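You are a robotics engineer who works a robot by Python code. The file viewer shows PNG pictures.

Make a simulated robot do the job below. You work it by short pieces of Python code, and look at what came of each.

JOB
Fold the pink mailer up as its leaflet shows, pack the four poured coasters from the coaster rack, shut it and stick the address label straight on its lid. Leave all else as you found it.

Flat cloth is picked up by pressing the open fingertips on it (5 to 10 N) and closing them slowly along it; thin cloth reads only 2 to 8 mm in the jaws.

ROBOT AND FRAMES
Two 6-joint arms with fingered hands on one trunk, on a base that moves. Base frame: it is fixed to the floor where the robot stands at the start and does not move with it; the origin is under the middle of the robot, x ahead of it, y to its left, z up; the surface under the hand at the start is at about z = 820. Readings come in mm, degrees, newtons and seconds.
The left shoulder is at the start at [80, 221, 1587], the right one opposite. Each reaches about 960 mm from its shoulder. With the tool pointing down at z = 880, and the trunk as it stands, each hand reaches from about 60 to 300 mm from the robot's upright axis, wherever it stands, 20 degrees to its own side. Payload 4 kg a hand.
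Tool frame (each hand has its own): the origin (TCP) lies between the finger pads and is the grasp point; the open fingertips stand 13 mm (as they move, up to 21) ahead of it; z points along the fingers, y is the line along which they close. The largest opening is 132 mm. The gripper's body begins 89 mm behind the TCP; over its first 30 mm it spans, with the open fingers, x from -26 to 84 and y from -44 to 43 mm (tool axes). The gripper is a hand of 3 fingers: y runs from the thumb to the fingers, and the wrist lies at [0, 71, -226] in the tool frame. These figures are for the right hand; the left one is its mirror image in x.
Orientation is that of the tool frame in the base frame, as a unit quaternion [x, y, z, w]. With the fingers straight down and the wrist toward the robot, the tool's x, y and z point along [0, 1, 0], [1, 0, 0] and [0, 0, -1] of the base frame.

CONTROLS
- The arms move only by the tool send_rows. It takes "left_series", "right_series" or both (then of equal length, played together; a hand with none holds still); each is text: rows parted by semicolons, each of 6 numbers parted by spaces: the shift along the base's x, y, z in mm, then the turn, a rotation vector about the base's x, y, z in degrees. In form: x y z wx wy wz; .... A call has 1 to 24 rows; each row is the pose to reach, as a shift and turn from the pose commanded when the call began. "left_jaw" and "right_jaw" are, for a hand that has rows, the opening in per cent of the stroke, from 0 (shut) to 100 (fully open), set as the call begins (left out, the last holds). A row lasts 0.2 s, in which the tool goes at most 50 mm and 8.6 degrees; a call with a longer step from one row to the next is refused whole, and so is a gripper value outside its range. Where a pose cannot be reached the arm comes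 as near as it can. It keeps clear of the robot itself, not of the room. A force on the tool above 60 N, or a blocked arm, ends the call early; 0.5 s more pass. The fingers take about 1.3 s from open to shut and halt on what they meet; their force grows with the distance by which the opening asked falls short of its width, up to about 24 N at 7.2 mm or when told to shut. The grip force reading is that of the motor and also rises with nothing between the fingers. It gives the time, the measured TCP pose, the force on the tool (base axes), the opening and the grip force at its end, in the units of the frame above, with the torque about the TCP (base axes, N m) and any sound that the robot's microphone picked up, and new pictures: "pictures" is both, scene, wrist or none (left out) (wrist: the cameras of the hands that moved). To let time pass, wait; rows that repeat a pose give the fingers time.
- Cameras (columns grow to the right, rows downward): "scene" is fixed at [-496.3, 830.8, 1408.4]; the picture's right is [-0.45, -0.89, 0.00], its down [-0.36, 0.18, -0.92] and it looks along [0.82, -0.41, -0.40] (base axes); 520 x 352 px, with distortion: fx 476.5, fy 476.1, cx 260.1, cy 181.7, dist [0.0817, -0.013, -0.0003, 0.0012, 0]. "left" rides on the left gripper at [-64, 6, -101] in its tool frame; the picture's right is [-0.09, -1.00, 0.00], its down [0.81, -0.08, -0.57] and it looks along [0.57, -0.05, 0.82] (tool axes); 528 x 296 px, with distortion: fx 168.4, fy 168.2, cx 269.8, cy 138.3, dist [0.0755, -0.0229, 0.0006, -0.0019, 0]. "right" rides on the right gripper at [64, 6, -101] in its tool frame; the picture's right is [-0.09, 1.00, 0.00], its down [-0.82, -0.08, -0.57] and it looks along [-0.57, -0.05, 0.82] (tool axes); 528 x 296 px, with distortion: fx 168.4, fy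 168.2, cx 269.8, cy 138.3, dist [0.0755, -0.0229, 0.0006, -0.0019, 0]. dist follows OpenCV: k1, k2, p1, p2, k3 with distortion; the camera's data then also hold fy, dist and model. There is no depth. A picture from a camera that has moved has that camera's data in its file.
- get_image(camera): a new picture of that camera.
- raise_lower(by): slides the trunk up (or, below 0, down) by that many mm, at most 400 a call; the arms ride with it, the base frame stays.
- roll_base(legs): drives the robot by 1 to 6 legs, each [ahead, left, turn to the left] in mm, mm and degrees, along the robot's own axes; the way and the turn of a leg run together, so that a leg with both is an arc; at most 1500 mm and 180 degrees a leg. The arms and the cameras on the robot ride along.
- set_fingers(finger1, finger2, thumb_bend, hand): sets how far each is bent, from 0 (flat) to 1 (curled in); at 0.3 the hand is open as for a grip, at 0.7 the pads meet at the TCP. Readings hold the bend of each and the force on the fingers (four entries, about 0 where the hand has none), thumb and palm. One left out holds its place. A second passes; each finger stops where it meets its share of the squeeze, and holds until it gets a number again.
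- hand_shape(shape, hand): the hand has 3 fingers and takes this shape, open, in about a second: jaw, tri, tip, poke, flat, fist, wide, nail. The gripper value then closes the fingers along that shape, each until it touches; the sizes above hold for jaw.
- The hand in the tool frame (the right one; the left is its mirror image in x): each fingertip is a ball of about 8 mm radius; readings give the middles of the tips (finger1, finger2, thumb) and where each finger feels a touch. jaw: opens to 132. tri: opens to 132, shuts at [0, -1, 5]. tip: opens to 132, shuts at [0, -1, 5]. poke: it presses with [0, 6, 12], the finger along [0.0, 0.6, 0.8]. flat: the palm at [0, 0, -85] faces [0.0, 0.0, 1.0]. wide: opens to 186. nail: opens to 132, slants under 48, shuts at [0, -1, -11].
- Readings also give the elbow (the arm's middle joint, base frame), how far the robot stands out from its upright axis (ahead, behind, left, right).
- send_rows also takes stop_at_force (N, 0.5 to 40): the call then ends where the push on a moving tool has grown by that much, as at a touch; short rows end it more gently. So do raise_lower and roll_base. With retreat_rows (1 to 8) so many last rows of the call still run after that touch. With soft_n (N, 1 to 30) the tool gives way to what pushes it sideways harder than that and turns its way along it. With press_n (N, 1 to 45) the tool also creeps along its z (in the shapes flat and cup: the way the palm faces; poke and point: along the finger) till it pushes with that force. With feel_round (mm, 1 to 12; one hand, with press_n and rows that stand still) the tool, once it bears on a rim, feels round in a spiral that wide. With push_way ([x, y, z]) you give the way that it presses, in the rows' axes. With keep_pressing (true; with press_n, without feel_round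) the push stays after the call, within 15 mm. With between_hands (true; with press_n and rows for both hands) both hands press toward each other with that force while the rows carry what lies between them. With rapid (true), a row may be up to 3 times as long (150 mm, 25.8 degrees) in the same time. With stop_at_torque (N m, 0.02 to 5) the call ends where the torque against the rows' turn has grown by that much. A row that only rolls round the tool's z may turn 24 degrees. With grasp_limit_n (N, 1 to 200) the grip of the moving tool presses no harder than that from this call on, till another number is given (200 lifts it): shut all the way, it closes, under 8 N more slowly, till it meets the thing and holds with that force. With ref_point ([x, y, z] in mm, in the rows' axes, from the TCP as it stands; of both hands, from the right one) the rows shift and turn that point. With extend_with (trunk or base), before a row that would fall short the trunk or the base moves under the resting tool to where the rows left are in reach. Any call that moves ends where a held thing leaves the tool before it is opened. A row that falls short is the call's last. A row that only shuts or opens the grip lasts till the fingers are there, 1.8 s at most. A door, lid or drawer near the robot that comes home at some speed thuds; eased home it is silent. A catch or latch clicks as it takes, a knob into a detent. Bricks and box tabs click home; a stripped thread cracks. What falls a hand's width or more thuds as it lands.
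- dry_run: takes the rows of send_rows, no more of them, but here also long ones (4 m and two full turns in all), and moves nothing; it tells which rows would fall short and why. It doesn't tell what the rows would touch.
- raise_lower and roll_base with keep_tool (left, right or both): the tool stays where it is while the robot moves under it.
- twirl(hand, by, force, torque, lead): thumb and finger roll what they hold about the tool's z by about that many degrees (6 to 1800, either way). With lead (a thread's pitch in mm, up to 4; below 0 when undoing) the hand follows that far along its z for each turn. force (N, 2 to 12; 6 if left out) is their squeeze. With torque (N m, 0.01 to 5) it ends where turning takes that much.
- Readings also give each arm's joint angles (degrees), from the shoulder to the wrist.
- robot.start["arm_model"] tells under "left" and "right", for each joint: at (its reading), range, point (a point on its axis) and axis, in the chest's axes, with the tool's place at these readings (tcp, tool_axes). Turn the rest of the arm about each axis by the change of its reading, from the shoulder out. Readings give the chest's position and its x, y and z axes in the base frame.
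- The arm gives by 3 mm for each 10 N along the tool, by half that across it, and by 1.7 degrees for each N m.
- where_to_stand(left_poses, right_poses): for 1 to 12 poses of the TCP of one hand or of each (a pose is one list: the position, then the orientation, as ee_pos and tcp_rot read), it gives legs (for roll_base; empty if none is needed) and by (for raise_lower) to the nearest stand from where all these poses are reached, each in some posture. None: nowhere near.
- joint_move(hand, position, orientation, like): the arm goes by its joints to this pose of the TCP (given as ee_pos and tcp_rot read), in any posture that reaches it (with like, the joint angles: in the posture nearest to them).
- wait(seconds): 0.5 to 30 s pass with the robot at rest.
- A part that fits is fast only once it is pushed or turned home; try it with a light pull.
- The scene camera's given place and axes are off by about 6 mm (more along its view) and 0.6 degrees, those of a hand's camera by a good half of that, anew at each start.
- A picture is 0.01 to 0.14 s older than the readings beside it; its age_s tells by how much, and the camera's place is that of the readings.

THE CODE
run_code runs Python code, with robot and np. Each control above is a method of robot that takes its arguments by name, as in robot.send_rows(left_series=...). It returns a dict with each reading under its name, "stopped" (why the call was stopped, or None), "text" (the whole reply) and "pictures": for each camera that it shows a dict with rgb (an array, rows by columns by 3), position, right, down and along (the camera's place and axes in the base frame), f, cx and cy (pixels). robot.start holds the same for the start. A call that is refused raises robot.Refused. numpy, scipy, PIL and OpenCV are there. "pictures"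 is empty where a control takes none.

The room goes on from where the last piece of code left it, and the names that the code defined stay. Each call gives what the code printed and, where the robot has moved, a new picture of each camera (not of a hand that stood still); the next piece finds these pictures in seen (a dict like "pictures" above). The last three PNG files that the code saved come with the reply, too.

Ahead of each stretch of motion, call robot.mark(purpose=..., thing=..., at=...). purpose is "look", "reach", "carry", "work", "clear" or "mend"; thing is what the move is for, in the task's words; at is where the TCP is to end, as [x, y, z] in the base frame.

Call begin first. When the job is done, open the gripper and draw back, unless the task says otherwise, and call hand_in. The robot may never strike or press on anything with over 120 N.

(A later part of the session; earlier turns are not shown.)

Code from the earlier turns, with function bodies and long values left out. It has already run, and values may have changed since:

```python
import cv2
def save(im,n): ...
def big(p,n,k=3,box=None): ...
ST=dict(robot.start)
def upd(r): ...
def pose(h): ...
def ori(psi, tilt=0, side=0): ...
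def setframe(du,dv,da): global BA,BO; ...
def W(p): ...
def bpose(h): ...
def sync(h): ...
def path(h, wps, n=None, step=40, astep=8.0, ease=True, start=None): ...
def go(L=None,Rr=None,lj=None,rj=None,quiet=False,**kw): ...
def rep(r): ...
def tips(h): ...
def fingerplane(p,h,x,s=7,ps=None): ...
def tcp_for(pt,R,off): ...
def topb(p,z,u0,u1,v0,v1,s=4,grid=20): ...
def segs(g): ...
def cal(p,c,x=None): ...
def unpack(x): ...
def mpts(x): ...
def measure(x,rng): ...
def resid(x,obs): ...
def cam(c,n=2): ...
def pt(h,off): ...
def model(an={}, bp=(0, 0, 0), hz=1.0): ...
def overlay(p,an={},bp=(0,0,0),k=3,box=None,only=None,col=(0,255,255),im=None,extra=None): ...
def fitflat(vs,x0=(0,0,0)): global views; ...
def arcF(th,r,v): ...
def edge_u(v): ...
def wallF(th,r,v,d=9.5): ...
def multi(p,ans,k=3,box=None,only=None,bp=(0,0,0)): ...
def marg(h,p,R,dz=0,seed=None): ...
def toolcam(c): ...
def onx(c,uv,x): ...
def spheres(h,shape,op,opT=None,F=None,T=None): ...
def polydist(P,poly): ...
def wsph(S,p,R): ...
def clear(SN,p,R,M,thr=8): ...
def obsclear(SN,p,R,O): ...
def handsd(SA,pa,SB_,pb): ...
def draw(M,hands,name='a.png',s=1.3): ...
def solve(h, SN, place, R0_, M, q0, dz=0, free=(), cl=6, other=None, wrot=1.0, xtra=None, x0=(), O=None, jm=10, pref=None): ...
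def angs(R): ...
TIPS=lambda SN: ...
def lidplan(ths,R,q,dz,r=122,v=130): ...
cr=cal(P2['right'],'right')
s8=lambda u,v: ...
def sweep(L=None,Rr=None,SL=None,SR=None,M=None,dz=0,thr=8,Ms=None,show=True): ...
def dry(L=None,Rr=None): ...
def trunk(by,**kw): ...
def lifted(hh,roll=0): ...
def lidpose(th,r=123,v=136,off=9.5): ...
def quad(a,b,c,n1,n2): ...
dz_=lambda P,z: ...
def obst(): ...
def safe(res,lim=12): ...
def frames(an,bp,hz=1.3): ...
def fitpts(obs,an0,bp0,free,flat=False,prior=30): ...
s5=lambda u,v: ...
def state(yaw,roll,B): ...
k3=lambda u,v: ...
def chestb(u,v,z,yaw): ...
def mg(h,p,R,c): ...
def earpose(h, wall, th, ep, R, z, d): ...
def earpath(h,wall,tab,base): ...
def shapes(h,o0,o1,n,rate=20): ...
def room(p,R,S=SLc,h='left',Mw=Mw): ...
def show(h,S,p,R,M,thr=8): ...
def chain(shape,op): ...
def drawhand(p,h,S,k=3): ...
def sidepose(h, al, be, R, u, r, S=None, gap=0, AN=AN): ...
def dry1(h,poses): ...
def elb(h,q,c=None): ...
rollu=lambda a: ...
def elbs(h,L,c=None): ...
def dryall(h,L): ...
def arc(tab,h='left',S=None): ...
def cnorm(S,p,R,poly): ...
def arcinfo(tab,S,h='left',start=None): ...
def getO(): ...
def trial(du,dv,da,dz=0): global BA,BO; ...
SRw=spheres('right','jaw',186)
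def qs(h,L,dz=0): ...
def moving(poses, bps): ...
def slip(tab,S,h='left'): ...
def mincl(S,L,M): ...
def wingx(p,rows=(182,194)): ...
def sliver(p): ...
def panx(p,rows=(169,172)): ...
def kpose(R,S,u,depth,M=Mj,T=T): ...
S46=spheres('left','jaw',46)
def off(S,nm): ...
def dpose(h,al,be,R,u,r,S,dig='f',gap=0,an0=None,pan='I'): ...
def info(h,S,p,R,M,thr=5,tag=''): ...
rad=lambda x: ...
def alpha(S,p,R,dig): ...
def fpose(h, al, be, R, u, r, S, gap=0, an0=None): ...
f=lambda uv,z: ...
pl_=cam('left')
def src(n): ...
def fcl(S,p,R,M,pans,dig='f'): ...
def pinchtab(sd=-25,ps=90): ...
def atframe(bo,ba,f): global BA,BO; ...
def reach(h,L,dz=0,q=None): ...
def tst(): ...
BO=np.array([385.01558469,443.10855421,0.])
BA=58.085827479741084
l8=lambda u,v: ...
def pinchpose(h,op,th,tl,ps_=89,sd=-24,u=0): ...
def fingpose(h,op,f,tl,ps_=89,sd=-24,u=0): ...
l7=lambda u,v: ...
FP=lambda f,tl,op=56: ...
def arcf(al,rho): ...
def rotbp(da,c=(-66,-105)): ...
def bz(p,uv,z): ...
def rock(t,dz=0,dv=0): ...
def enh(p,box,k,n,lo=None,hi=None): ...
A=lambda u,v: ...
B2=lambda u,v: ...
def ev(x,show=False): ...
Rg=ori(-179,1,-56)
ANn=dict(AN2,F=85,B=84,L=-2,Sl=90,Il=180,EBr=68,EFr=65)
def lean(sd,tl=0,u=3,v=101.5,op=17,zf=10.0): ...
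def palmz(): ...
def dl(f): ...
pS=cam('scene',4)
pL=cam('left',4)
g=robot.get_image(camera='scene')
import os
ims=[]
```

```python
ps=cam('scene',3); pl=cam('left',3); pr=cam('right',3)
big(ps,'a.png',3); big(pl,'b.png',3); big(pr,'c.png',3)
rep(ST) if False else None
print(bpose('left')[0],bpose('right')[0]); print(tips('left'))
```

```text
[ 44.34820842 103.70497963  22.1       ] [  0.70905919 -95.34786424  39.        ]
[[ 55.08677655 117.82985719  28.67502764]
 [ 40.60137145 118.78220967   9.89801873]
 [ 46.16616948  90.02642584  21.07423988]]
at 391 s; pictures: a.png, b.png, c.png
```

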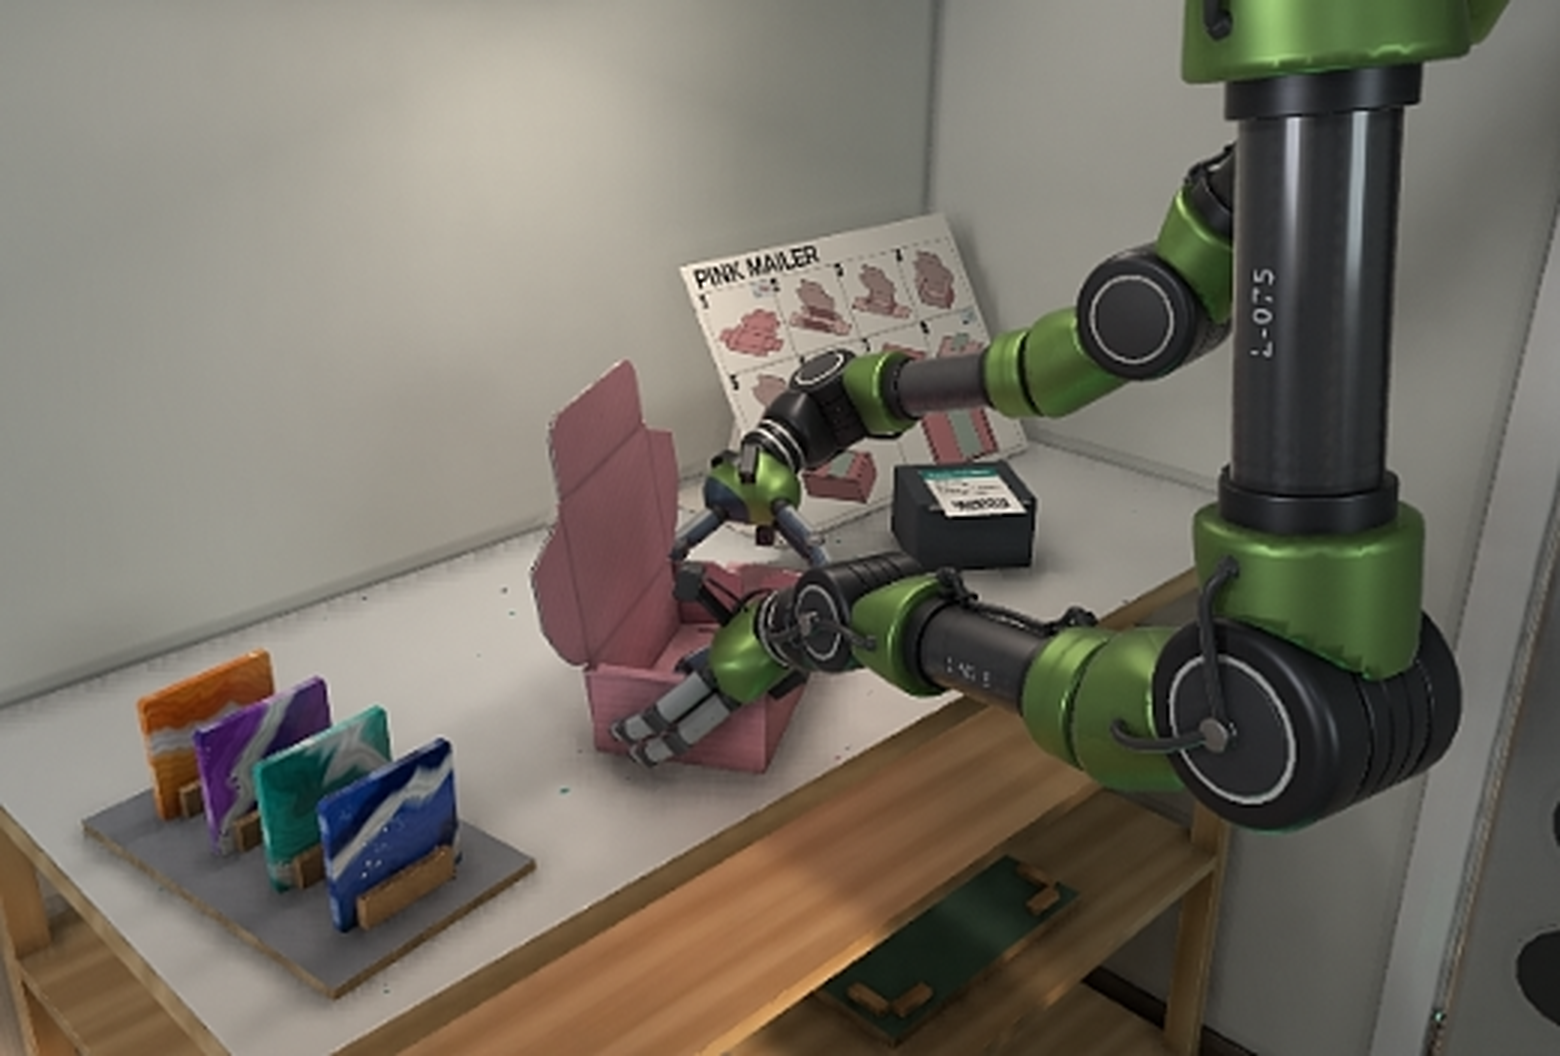

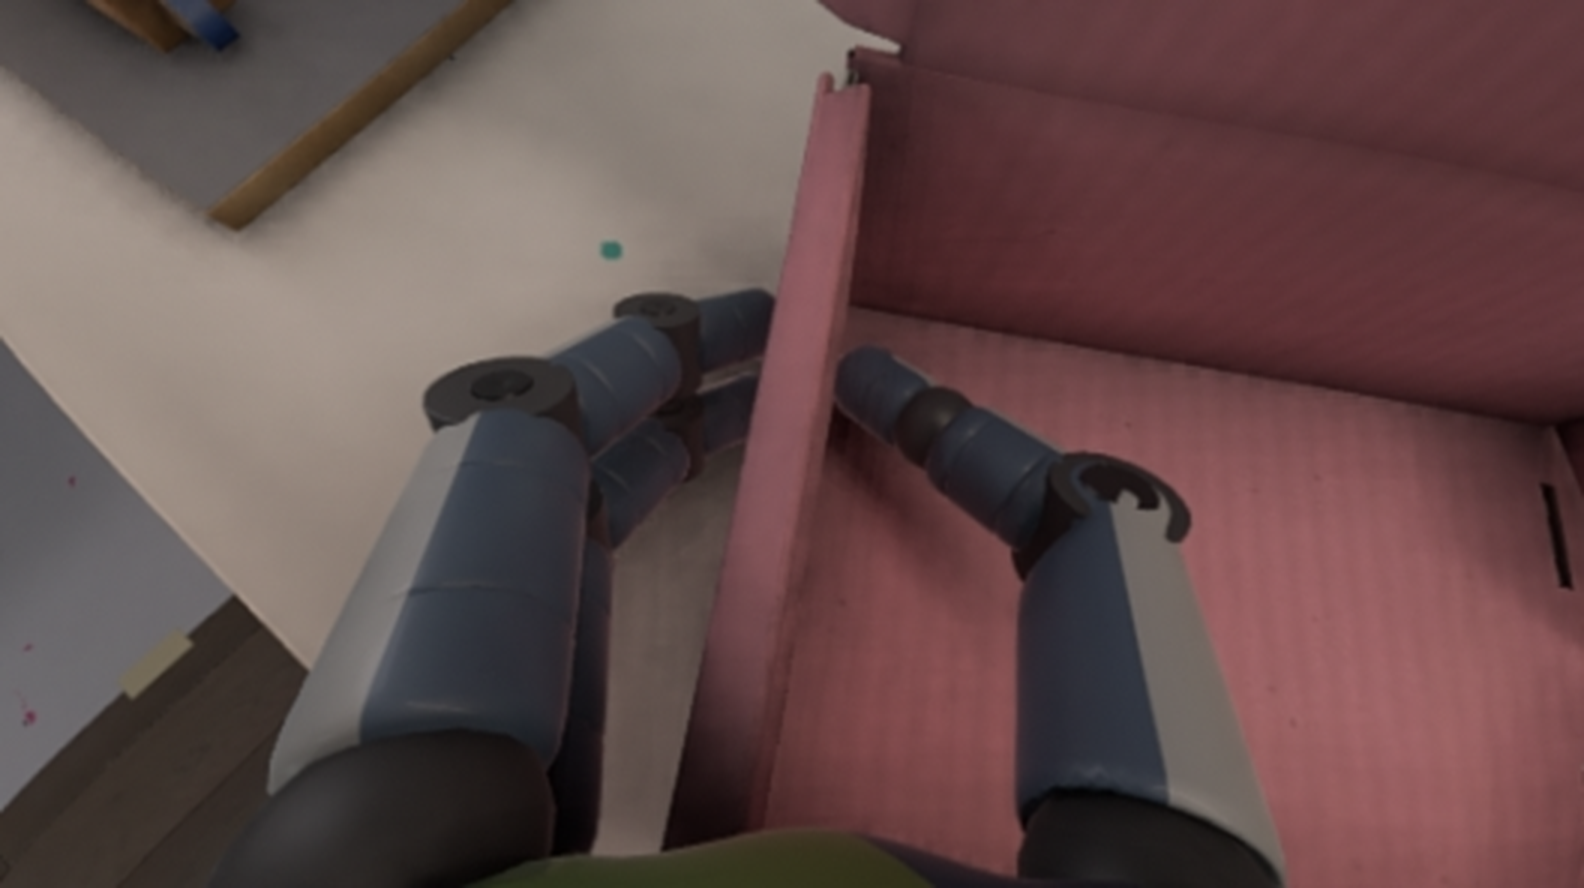

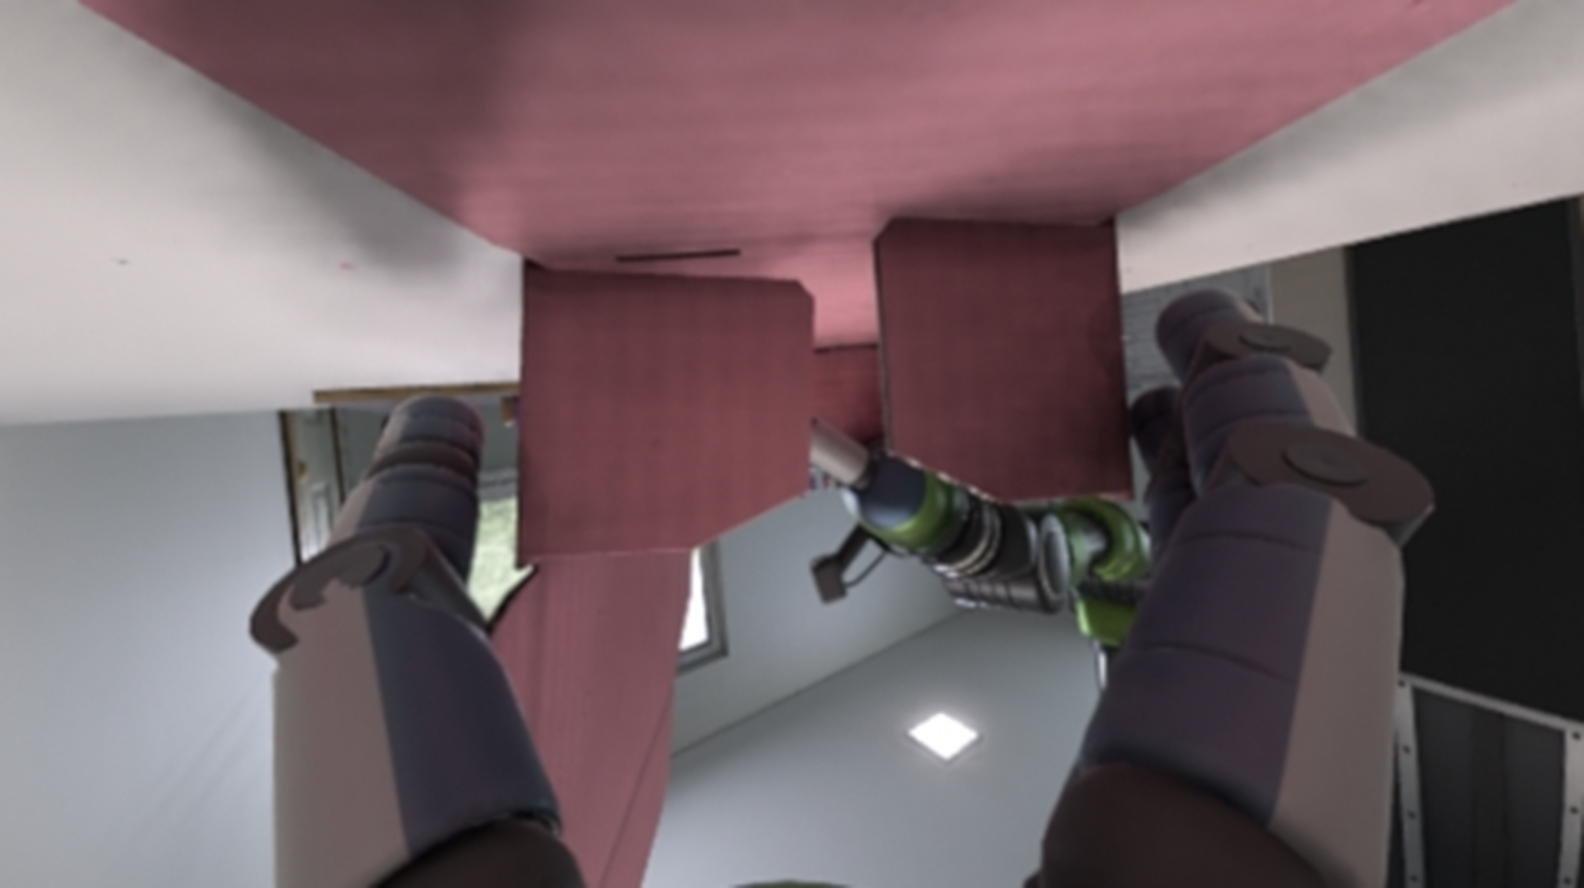

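```python
sync('left'); sync('right')
robot.mark(purpose='work',thing='pink mailer: left inner wall',at=list(map(float,pose('left')[0])))
r=robot.set_fingers(thumb_bend=0.53,hand='left'); upd(r); rep(r)
print(np.round(tips('left'),1), ST['left_bend'])
pl=cam('left',3); big(pl,'b.png',3)
```

```text
t 392.4 stopped: None chest z 1452.8
  left box [ 44.3 103.9  22. ] err [-0.   0.2 -0.1] 0.3 F [0.5 0.6 1.9] open 34.8 ff [0.2, 0.9, 0.1, 0.0, 0.4, 1.6]
  right box [  0.6 -95.   39. ] err [-0.1  0.3  0. ] 0.0 F [-1.  -0.1 -0.9] open 150.1 ff [0.1, 0.5, 0.0, 0.0, 0.0, 0.1]
     left_mean force: [0.38, 0.06, 2.54]
     left_touch: [-, [11.8, 7.6, 5.5], [1.6, -26.7, 6.3]]
     right_mean force: [-0.05, -0.32, 0.02]
     right_touch: [-, [-13.1, 78.1, 1.4], -]
     stops so far: 1, the hardest at 64 N
[[ 55.1 118.1  28.5]
 [ 40.5 119.    9.7]
 [ 46.7  70.6  20.5]] [0.66, 0.66, 0.53]
at 392 s; pictures: scene, left, b.png
```

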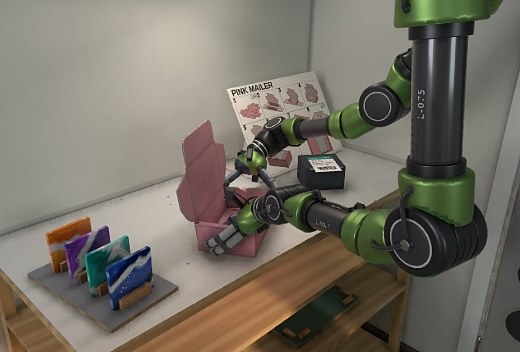

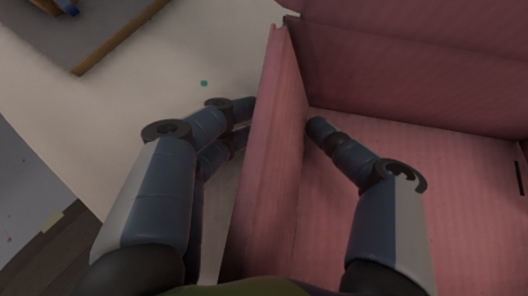

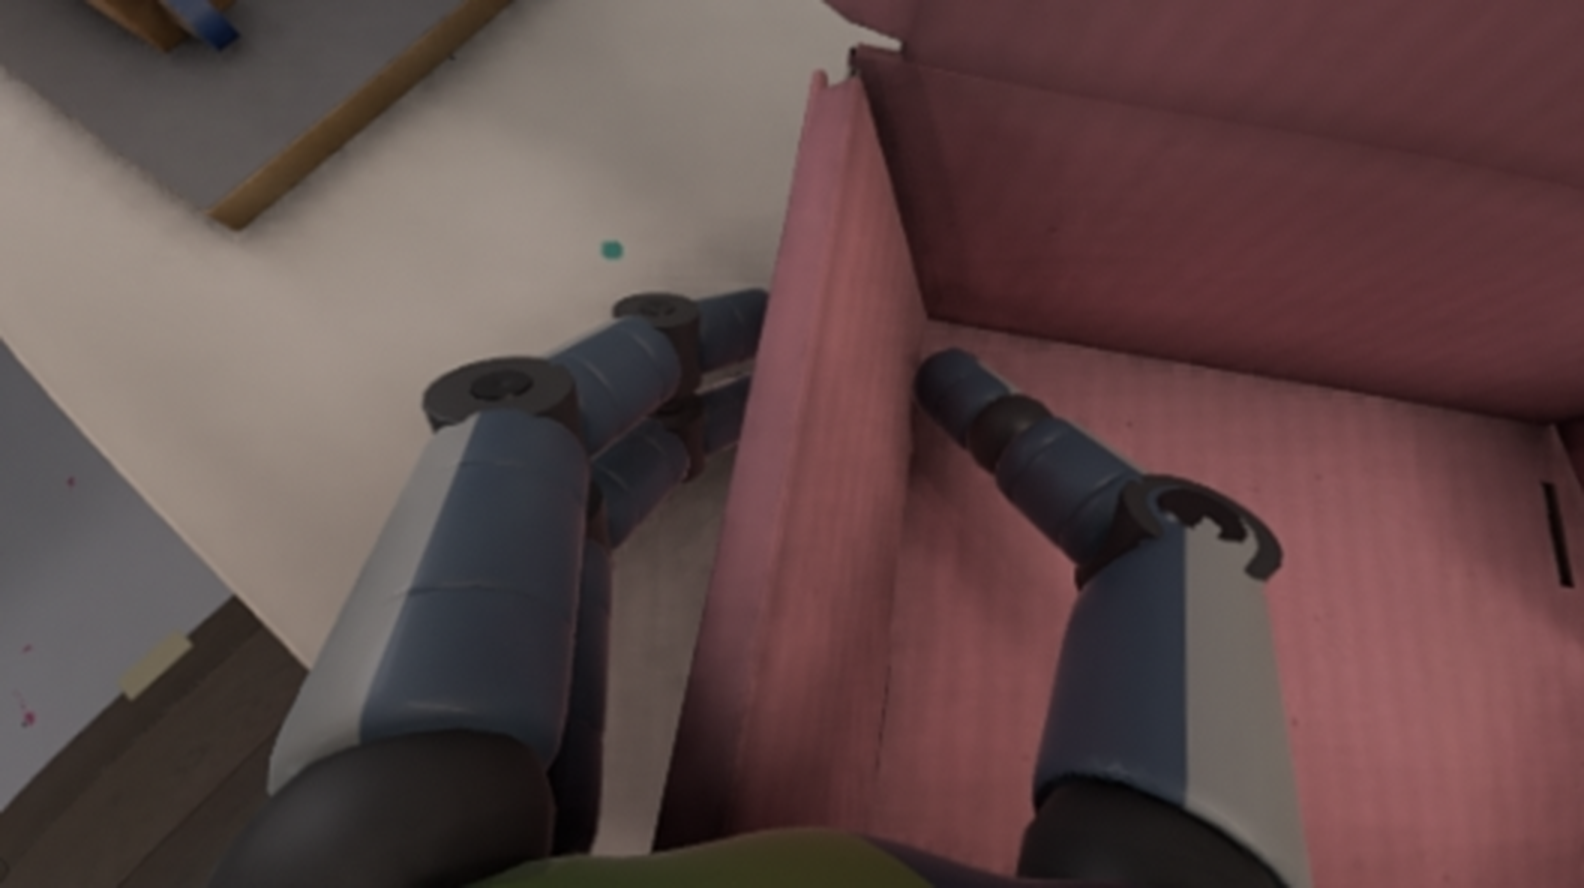

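```python
pl=cam('left',8)
enh(pl,(270,90,330,180),12,'a.png'); enh(pl,(265,190,325,285),12,'b.png'); enh(pl,(255,5,315,55),16,'c.png')
```

```text
at 392 s; pictures: a.png, b.png, c.png
```

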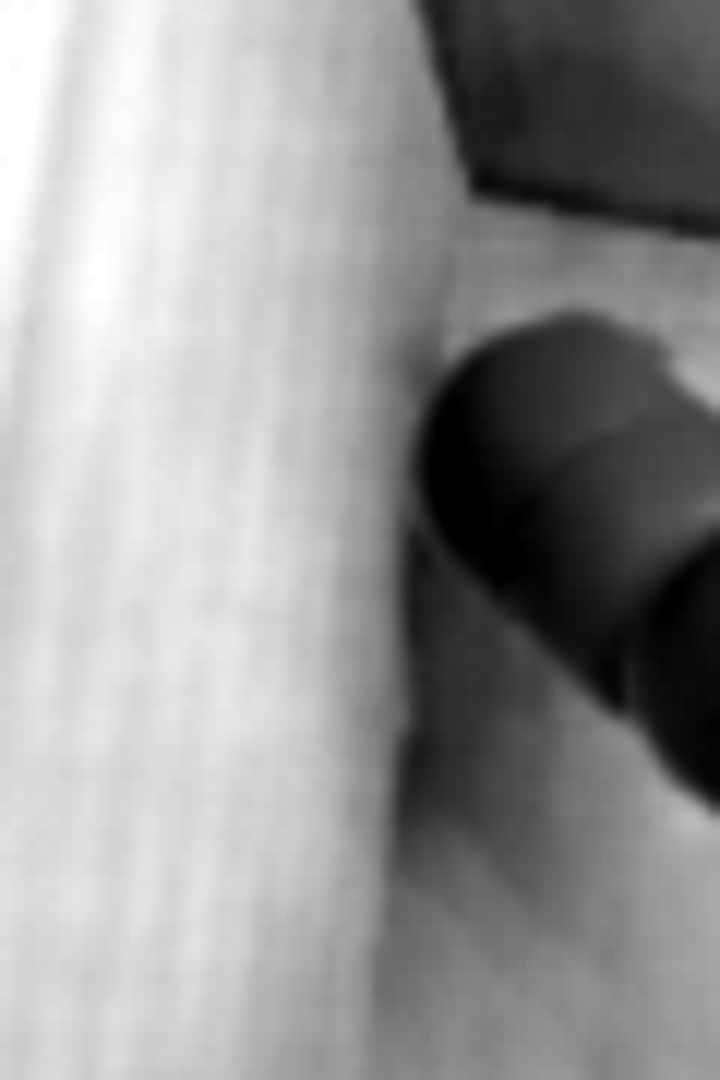

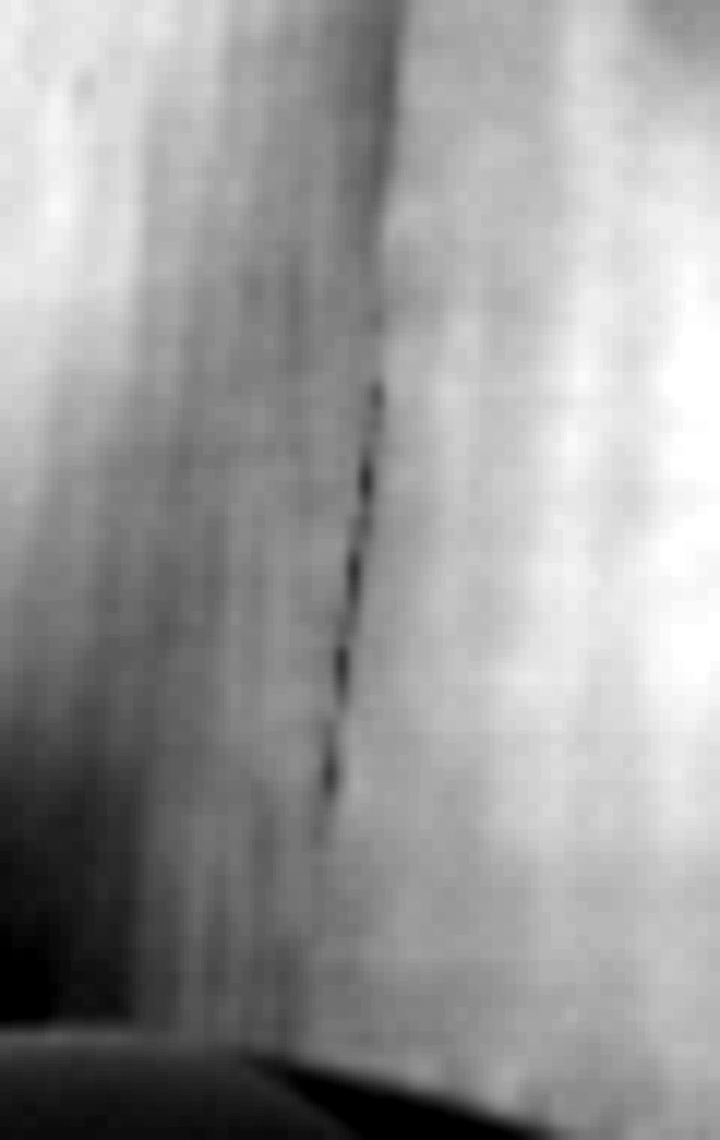

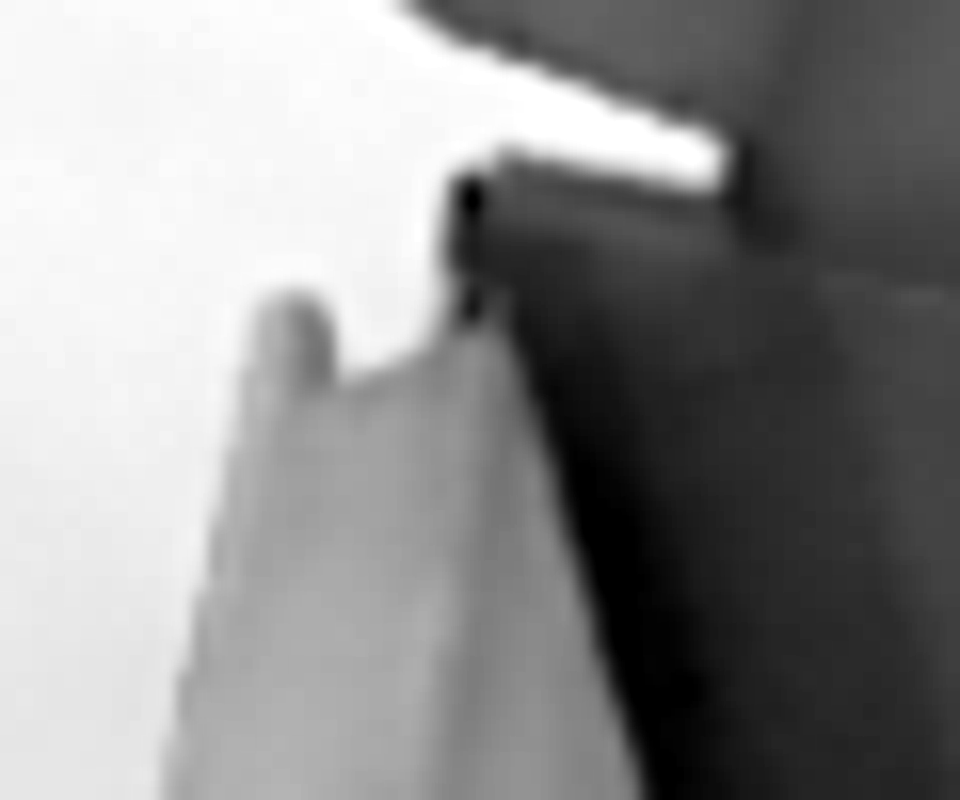

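```python
pr=cam('right',5); ps=cam('scene',3)
print(list(frames(ANn,(0,0,0)).keys()))
an=dict(ANn); an.update(Sl=88,Il=156)
bp=(14,-1,-8)
save(overlay(pl,an,bp,3),'a.png'); save(overlay(pr,an,bp,3),'b.png'); save(overlay(ps,an,bp,6,(160,110,300,270)),'c.png')
```

```text
['base', 'F', 'B', 'L', 'T', 'EFl', 'EBl', 'Wl', 'Sl', 'Pl', 'Il', 'EFr', 'EBr', 'Wr', 'Sr', 'Pr', 'Ir']
at 392 s; pictures: a.png, b.png, c.png
```

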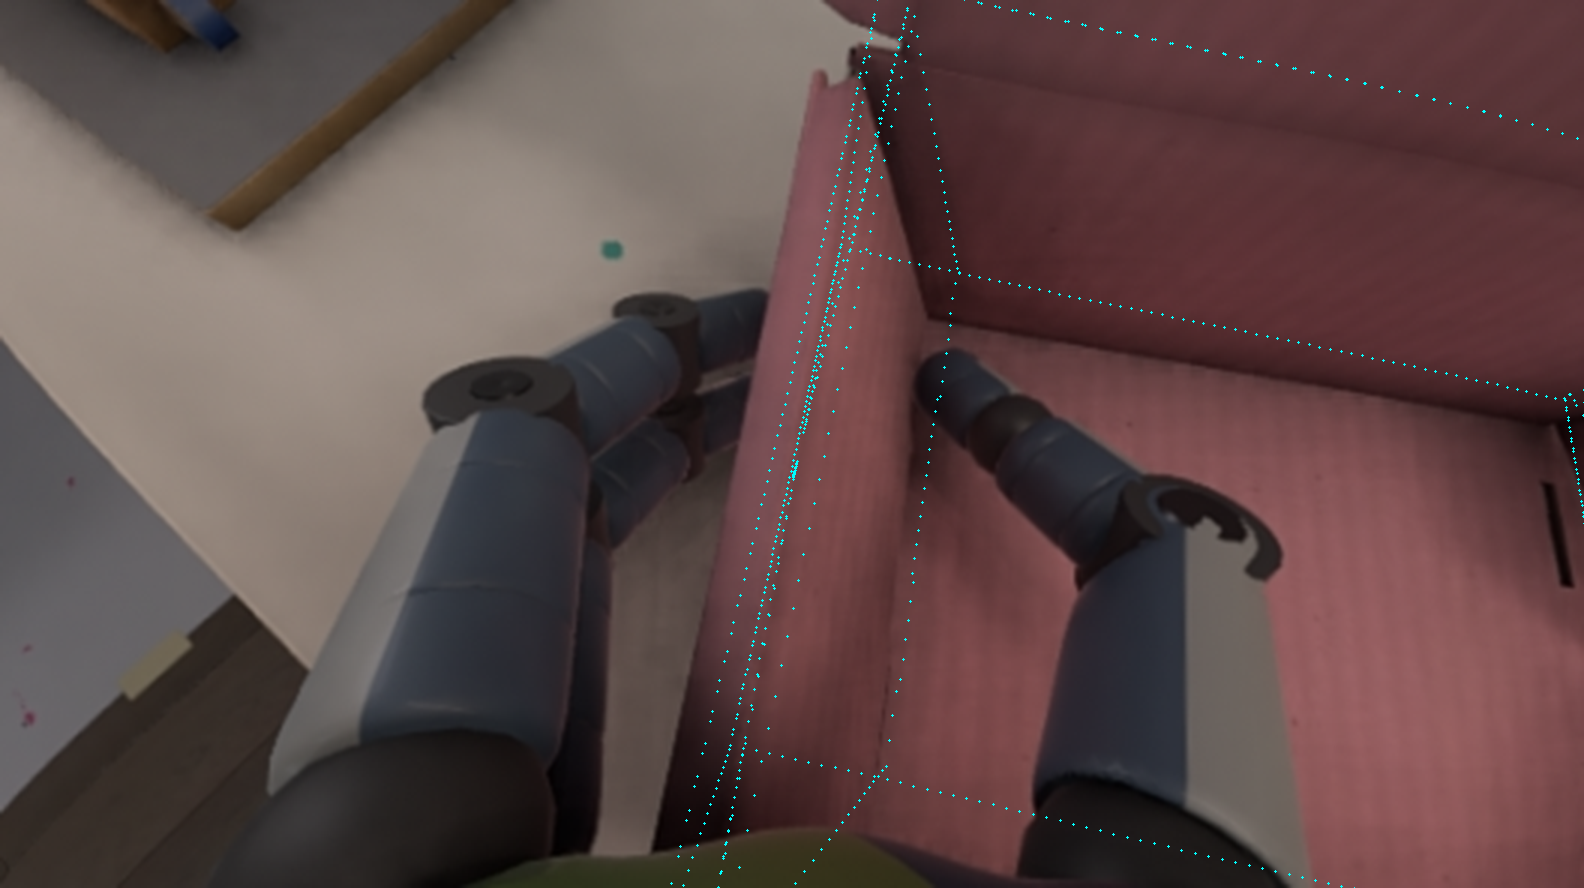

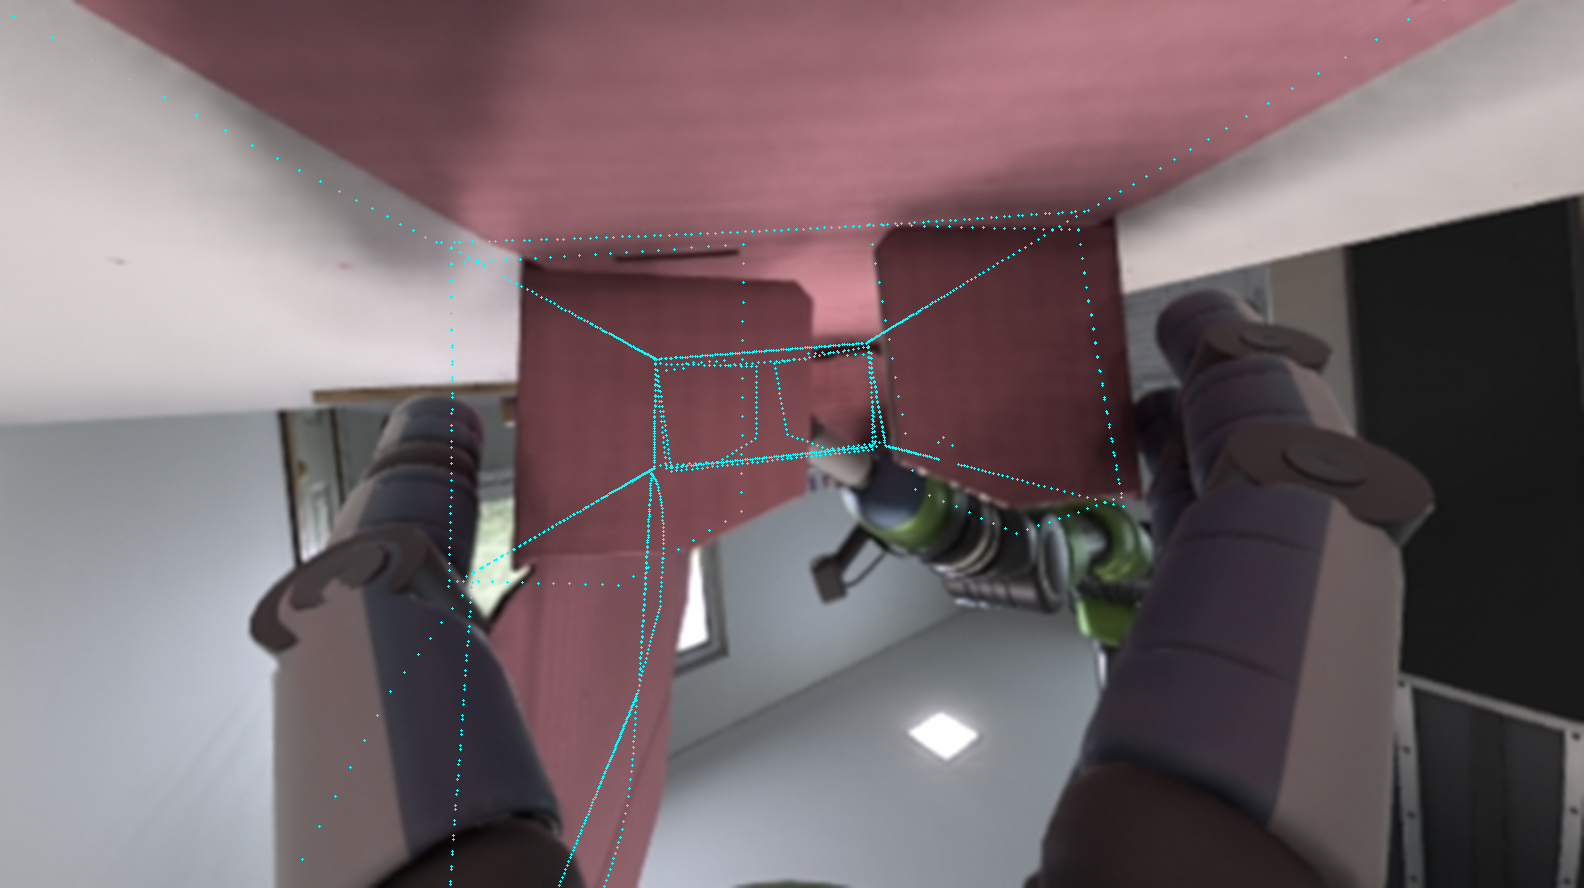

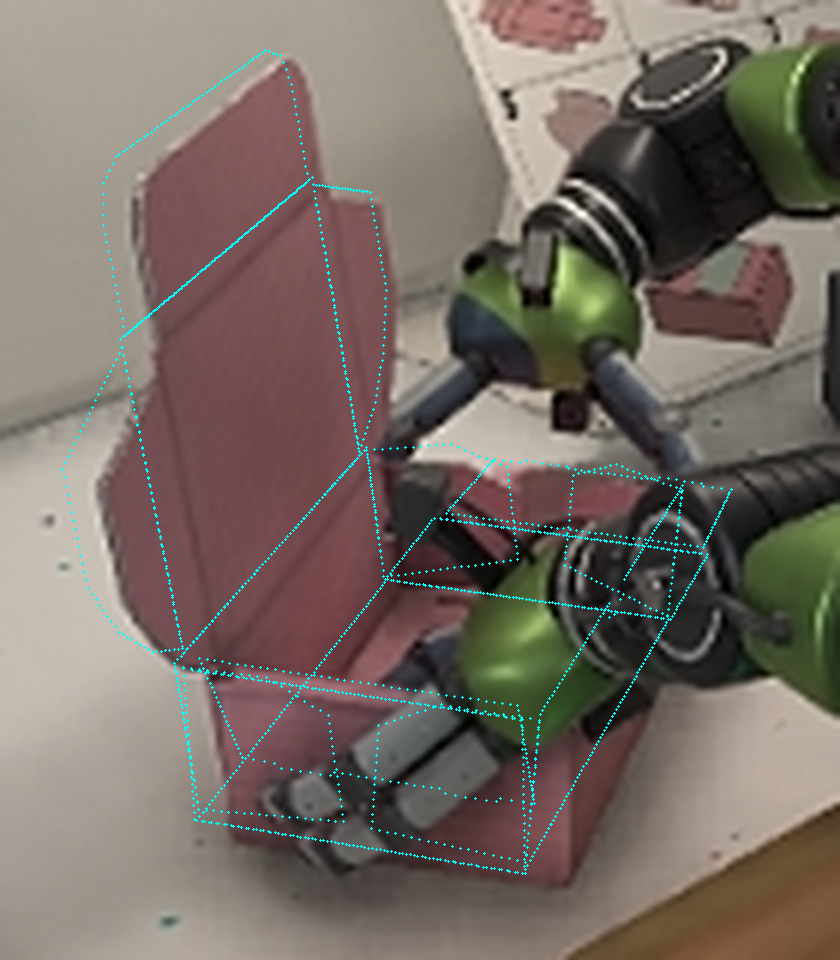

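```python
q3=lambda x,y:((x+.5)/3-.5,(y+.5)/3-.5)
obs=[(pl,q3(1547,484),'base',45.5,-101.9),(pl,q3(1567,586),'base',24,-101.9),(pl,q3(1552,424),'base',65.3,-105),(pl,q3(820,73),'Sl',66.6,176.3),(pl,q3(858,50),'B',133.7,106.5),
(pr,q3(616,259),'base',45.5,-101.9),(pr,q3(739,252),'base',24,-101.9),(pr,q3(524,259),'base',67.6,-107),(pr,q3(1115,215),'base',-67.6,-107),(pr,q3(517,563),'B',133.7,-106),(pr,q3(1140,497),'F',-134.8,-106),
(pr,q3(812,490),'EBr',118,-166.7),(pr,q3(890,452),'EFr',-119,-166.7),
(ps,(160+570/6-.4,110+884/6-.4),'base',-67.6,109)]
an,bp=fitpts(obs,an,(0,0,-8),['F','B','Sl','EBr','EFr'],flat=True)
save(overlay(pl,an,bp,3),'a.png'); save(overlay(pr,an,bp,3),'b.png'); save(overlay(ps,an,bp,6,(160,110,300,270)),'c.png')
```

```text
bp [ 0.8  4.8 -6.7] {'F': 90.9, 'B': 83.6, 'EFl': 88, 'EBl': 88, 'EFr': 80.5, 'EBr': 93.5, 'L': -2, 'Sl': 87.3, 'Il': 156} err [6.3 2.2 4.5 0.1 0.6 6.4 2.5 2.9 3.5 3.1 3.  1.2 4.2 1.1]
at 392 s; pictures: a.png, b.png, c.png
```

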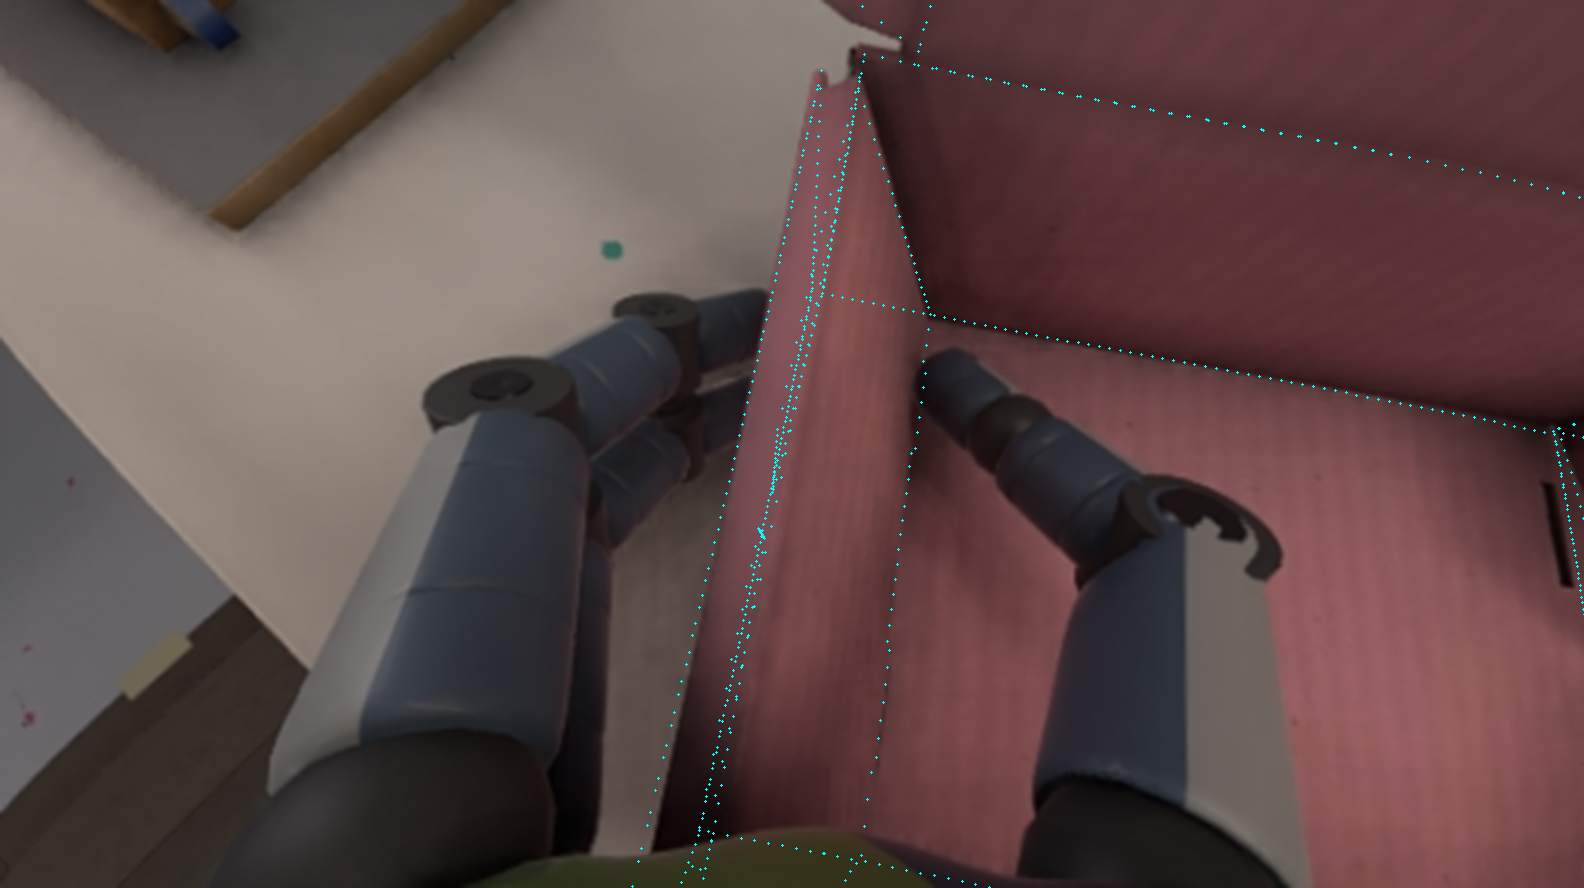

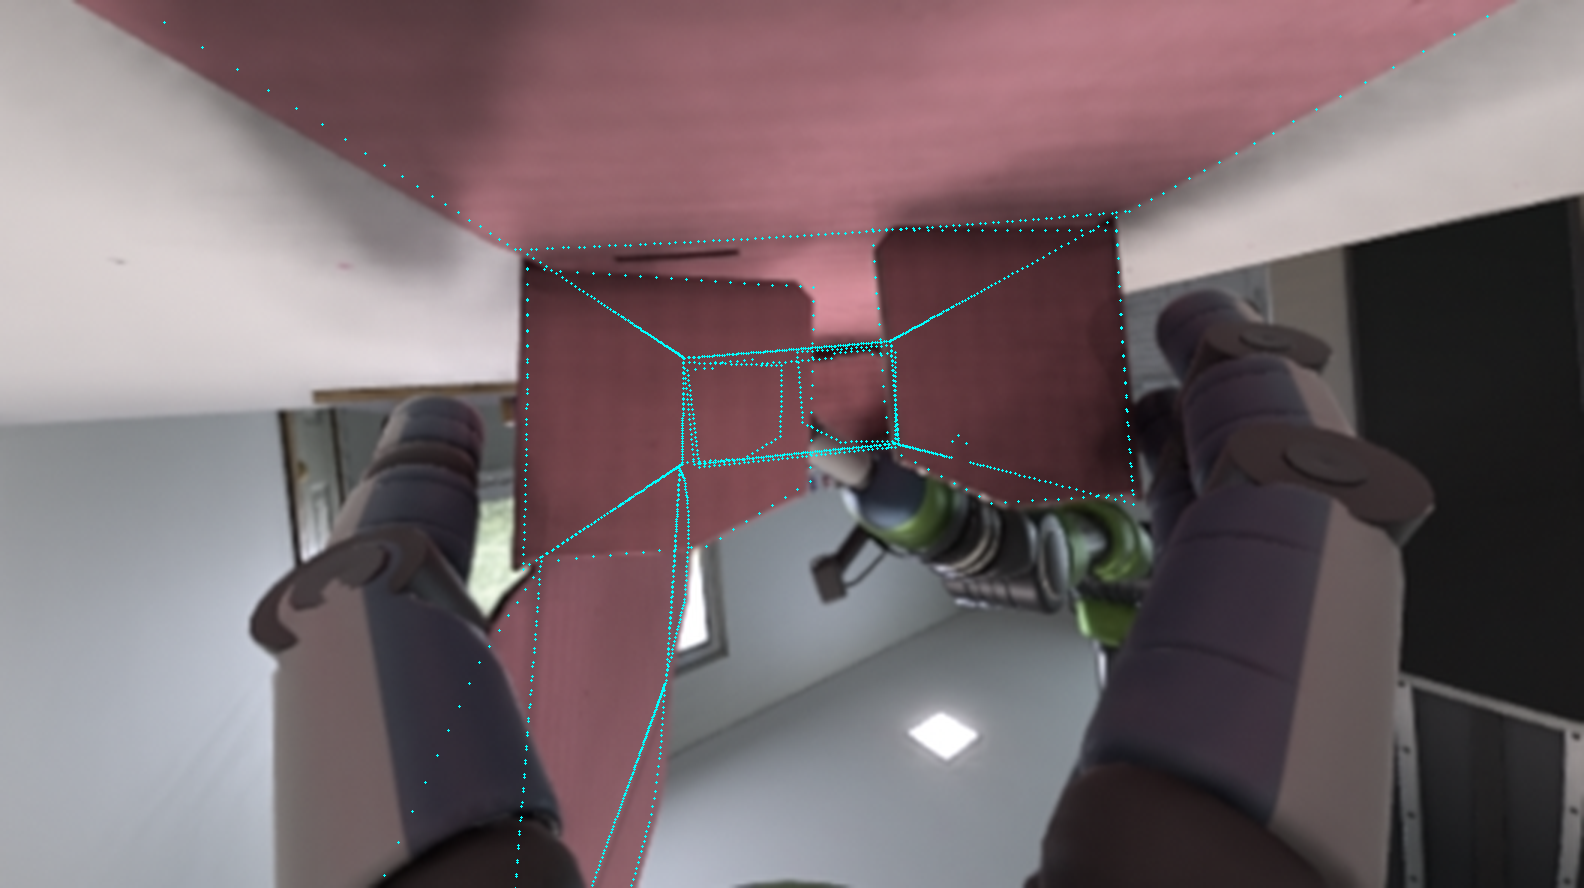

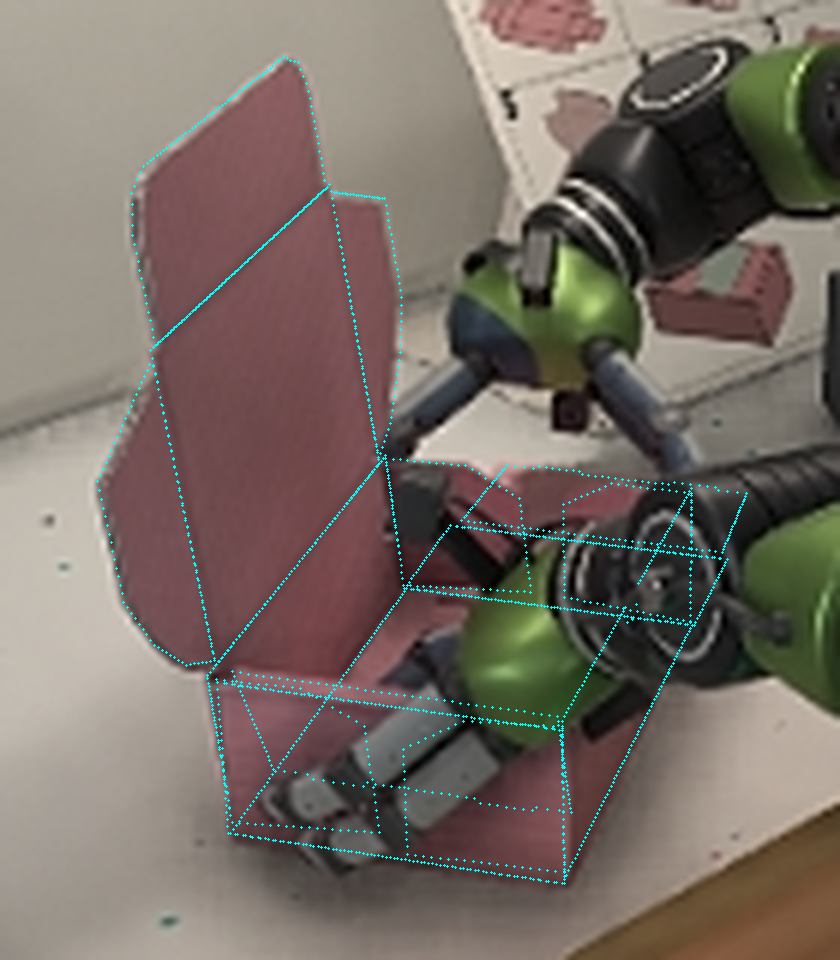

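```python
setframe(*bp); O=getO()
print(BA,BO,np.round(bpose('right')[0],1),angs(bpose('right')[1]),np.round(bpose('left')[0],1),angs(bpose('left')[1]))
print(np.round(tips('right'),1)); print(np.round(tips('left'),1))
Rr=path('right',[((0,-92,38),Rg)],n=4)
print(dryall('right',Rr))
M=model(an,(0,0,0))
sweep(None,Rr,S46,SRw,M)
```

```text
48.09055217253502 [443.66823274 407.00409145   0.        ] [ 11.5 -99.2  39. ] [-172, 1, -56] [ 31.7 103.5  22. ] [97, 0, -50]
[[ -69.9 -119.3   30.6]
 [ -73.  -105.8   51.9]
 [  96.7  -89.5   38. ]]
[[ 40.7 118.8  28.5]
 [ 26.2 118.    9.7]
 [ 37.9  70.7  20.5]]
every row is in reach
4 rows {'r th1-Wr': (6.6, 1), 'r f22-F': (7.1, 3), 'r f22-EFr': (7.2, 2), 'r th2-Wr': (7.6, 2), 'r th2-B': (7.0, 3), 'r th2-EBr': (7.0, 3)}
  end q {'left': [-22, -16, 96, -4, -20, 122], 'right': [4, 18, 58, 67, -66, 153]}
at 392 s; pictures: scene
```

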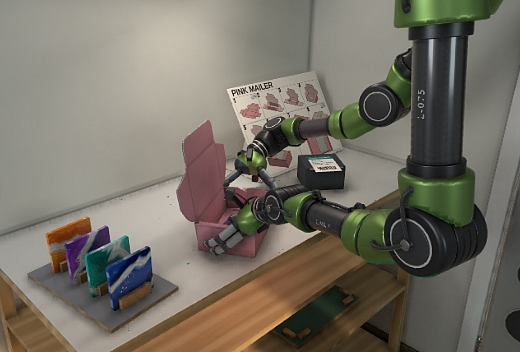

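```python
robot.mark(purpose='work',thing='pink mailer: hold front and back walls upright',at=list(map(float,W([0,-92,38]))))
Rr=path('right',[((2,-98,38.5),ori(-176,1,-56)),((0,-92,38),Rg)],n=3)
Rr+= [Rr[-1]]*4
r=go(None,Rr,rj=68,grasp_limit_n=6)
print(np.round(tips('right'),1))
pl0=pl; pl=cam('left',6); big(pl,'a.png',3); enh(pl,(255,5,315,55),16,'c.png')
```

```text
t 393.9 stopped: None chest z 1452.8
  left box [ 30.6 104.2  20.9] err [-1.1  0.9 -1.2] 0.7 F [1.4 5.9 1.5] open 32.7 ff [0.7, 4.2, 0.1, 0.0, 0.6, 1.5]
  right box [ -2.2 -96.9  39. ] err [-2.2 -4.9  1. ] 0.7 F [-2.  -7.7  2. ] open 135.7 ff [4.1, 3.2, 0.0, 0.0, 2.1, 0.0]
     left_mean force: [-2.26, 4.57, 1.67]
     left_touch: [[-11.2, 9.0, 3.8], [12.5, 11.2, 5.8], [2.1, -24.1, 4.9]]
     right_mean force: [3.85, -5.45, 1.55]
     right_touch: [[8.5, 73.8, 7.1], [-11.4, 74.6, -3.9], [-3.6, -63.1, -11.2]]
     right joints allow a turn about the tool's z of: [10.0, -50.0]
     stops so far: 1, the hardest at 64 N
[[ -78.8 -102.6   28.9]
 [ -84.4  -91.5   49.9]
 [  70.4  -90.7   35. ]]
at 394 s; pictures: scene, right, a.png, c.png
```

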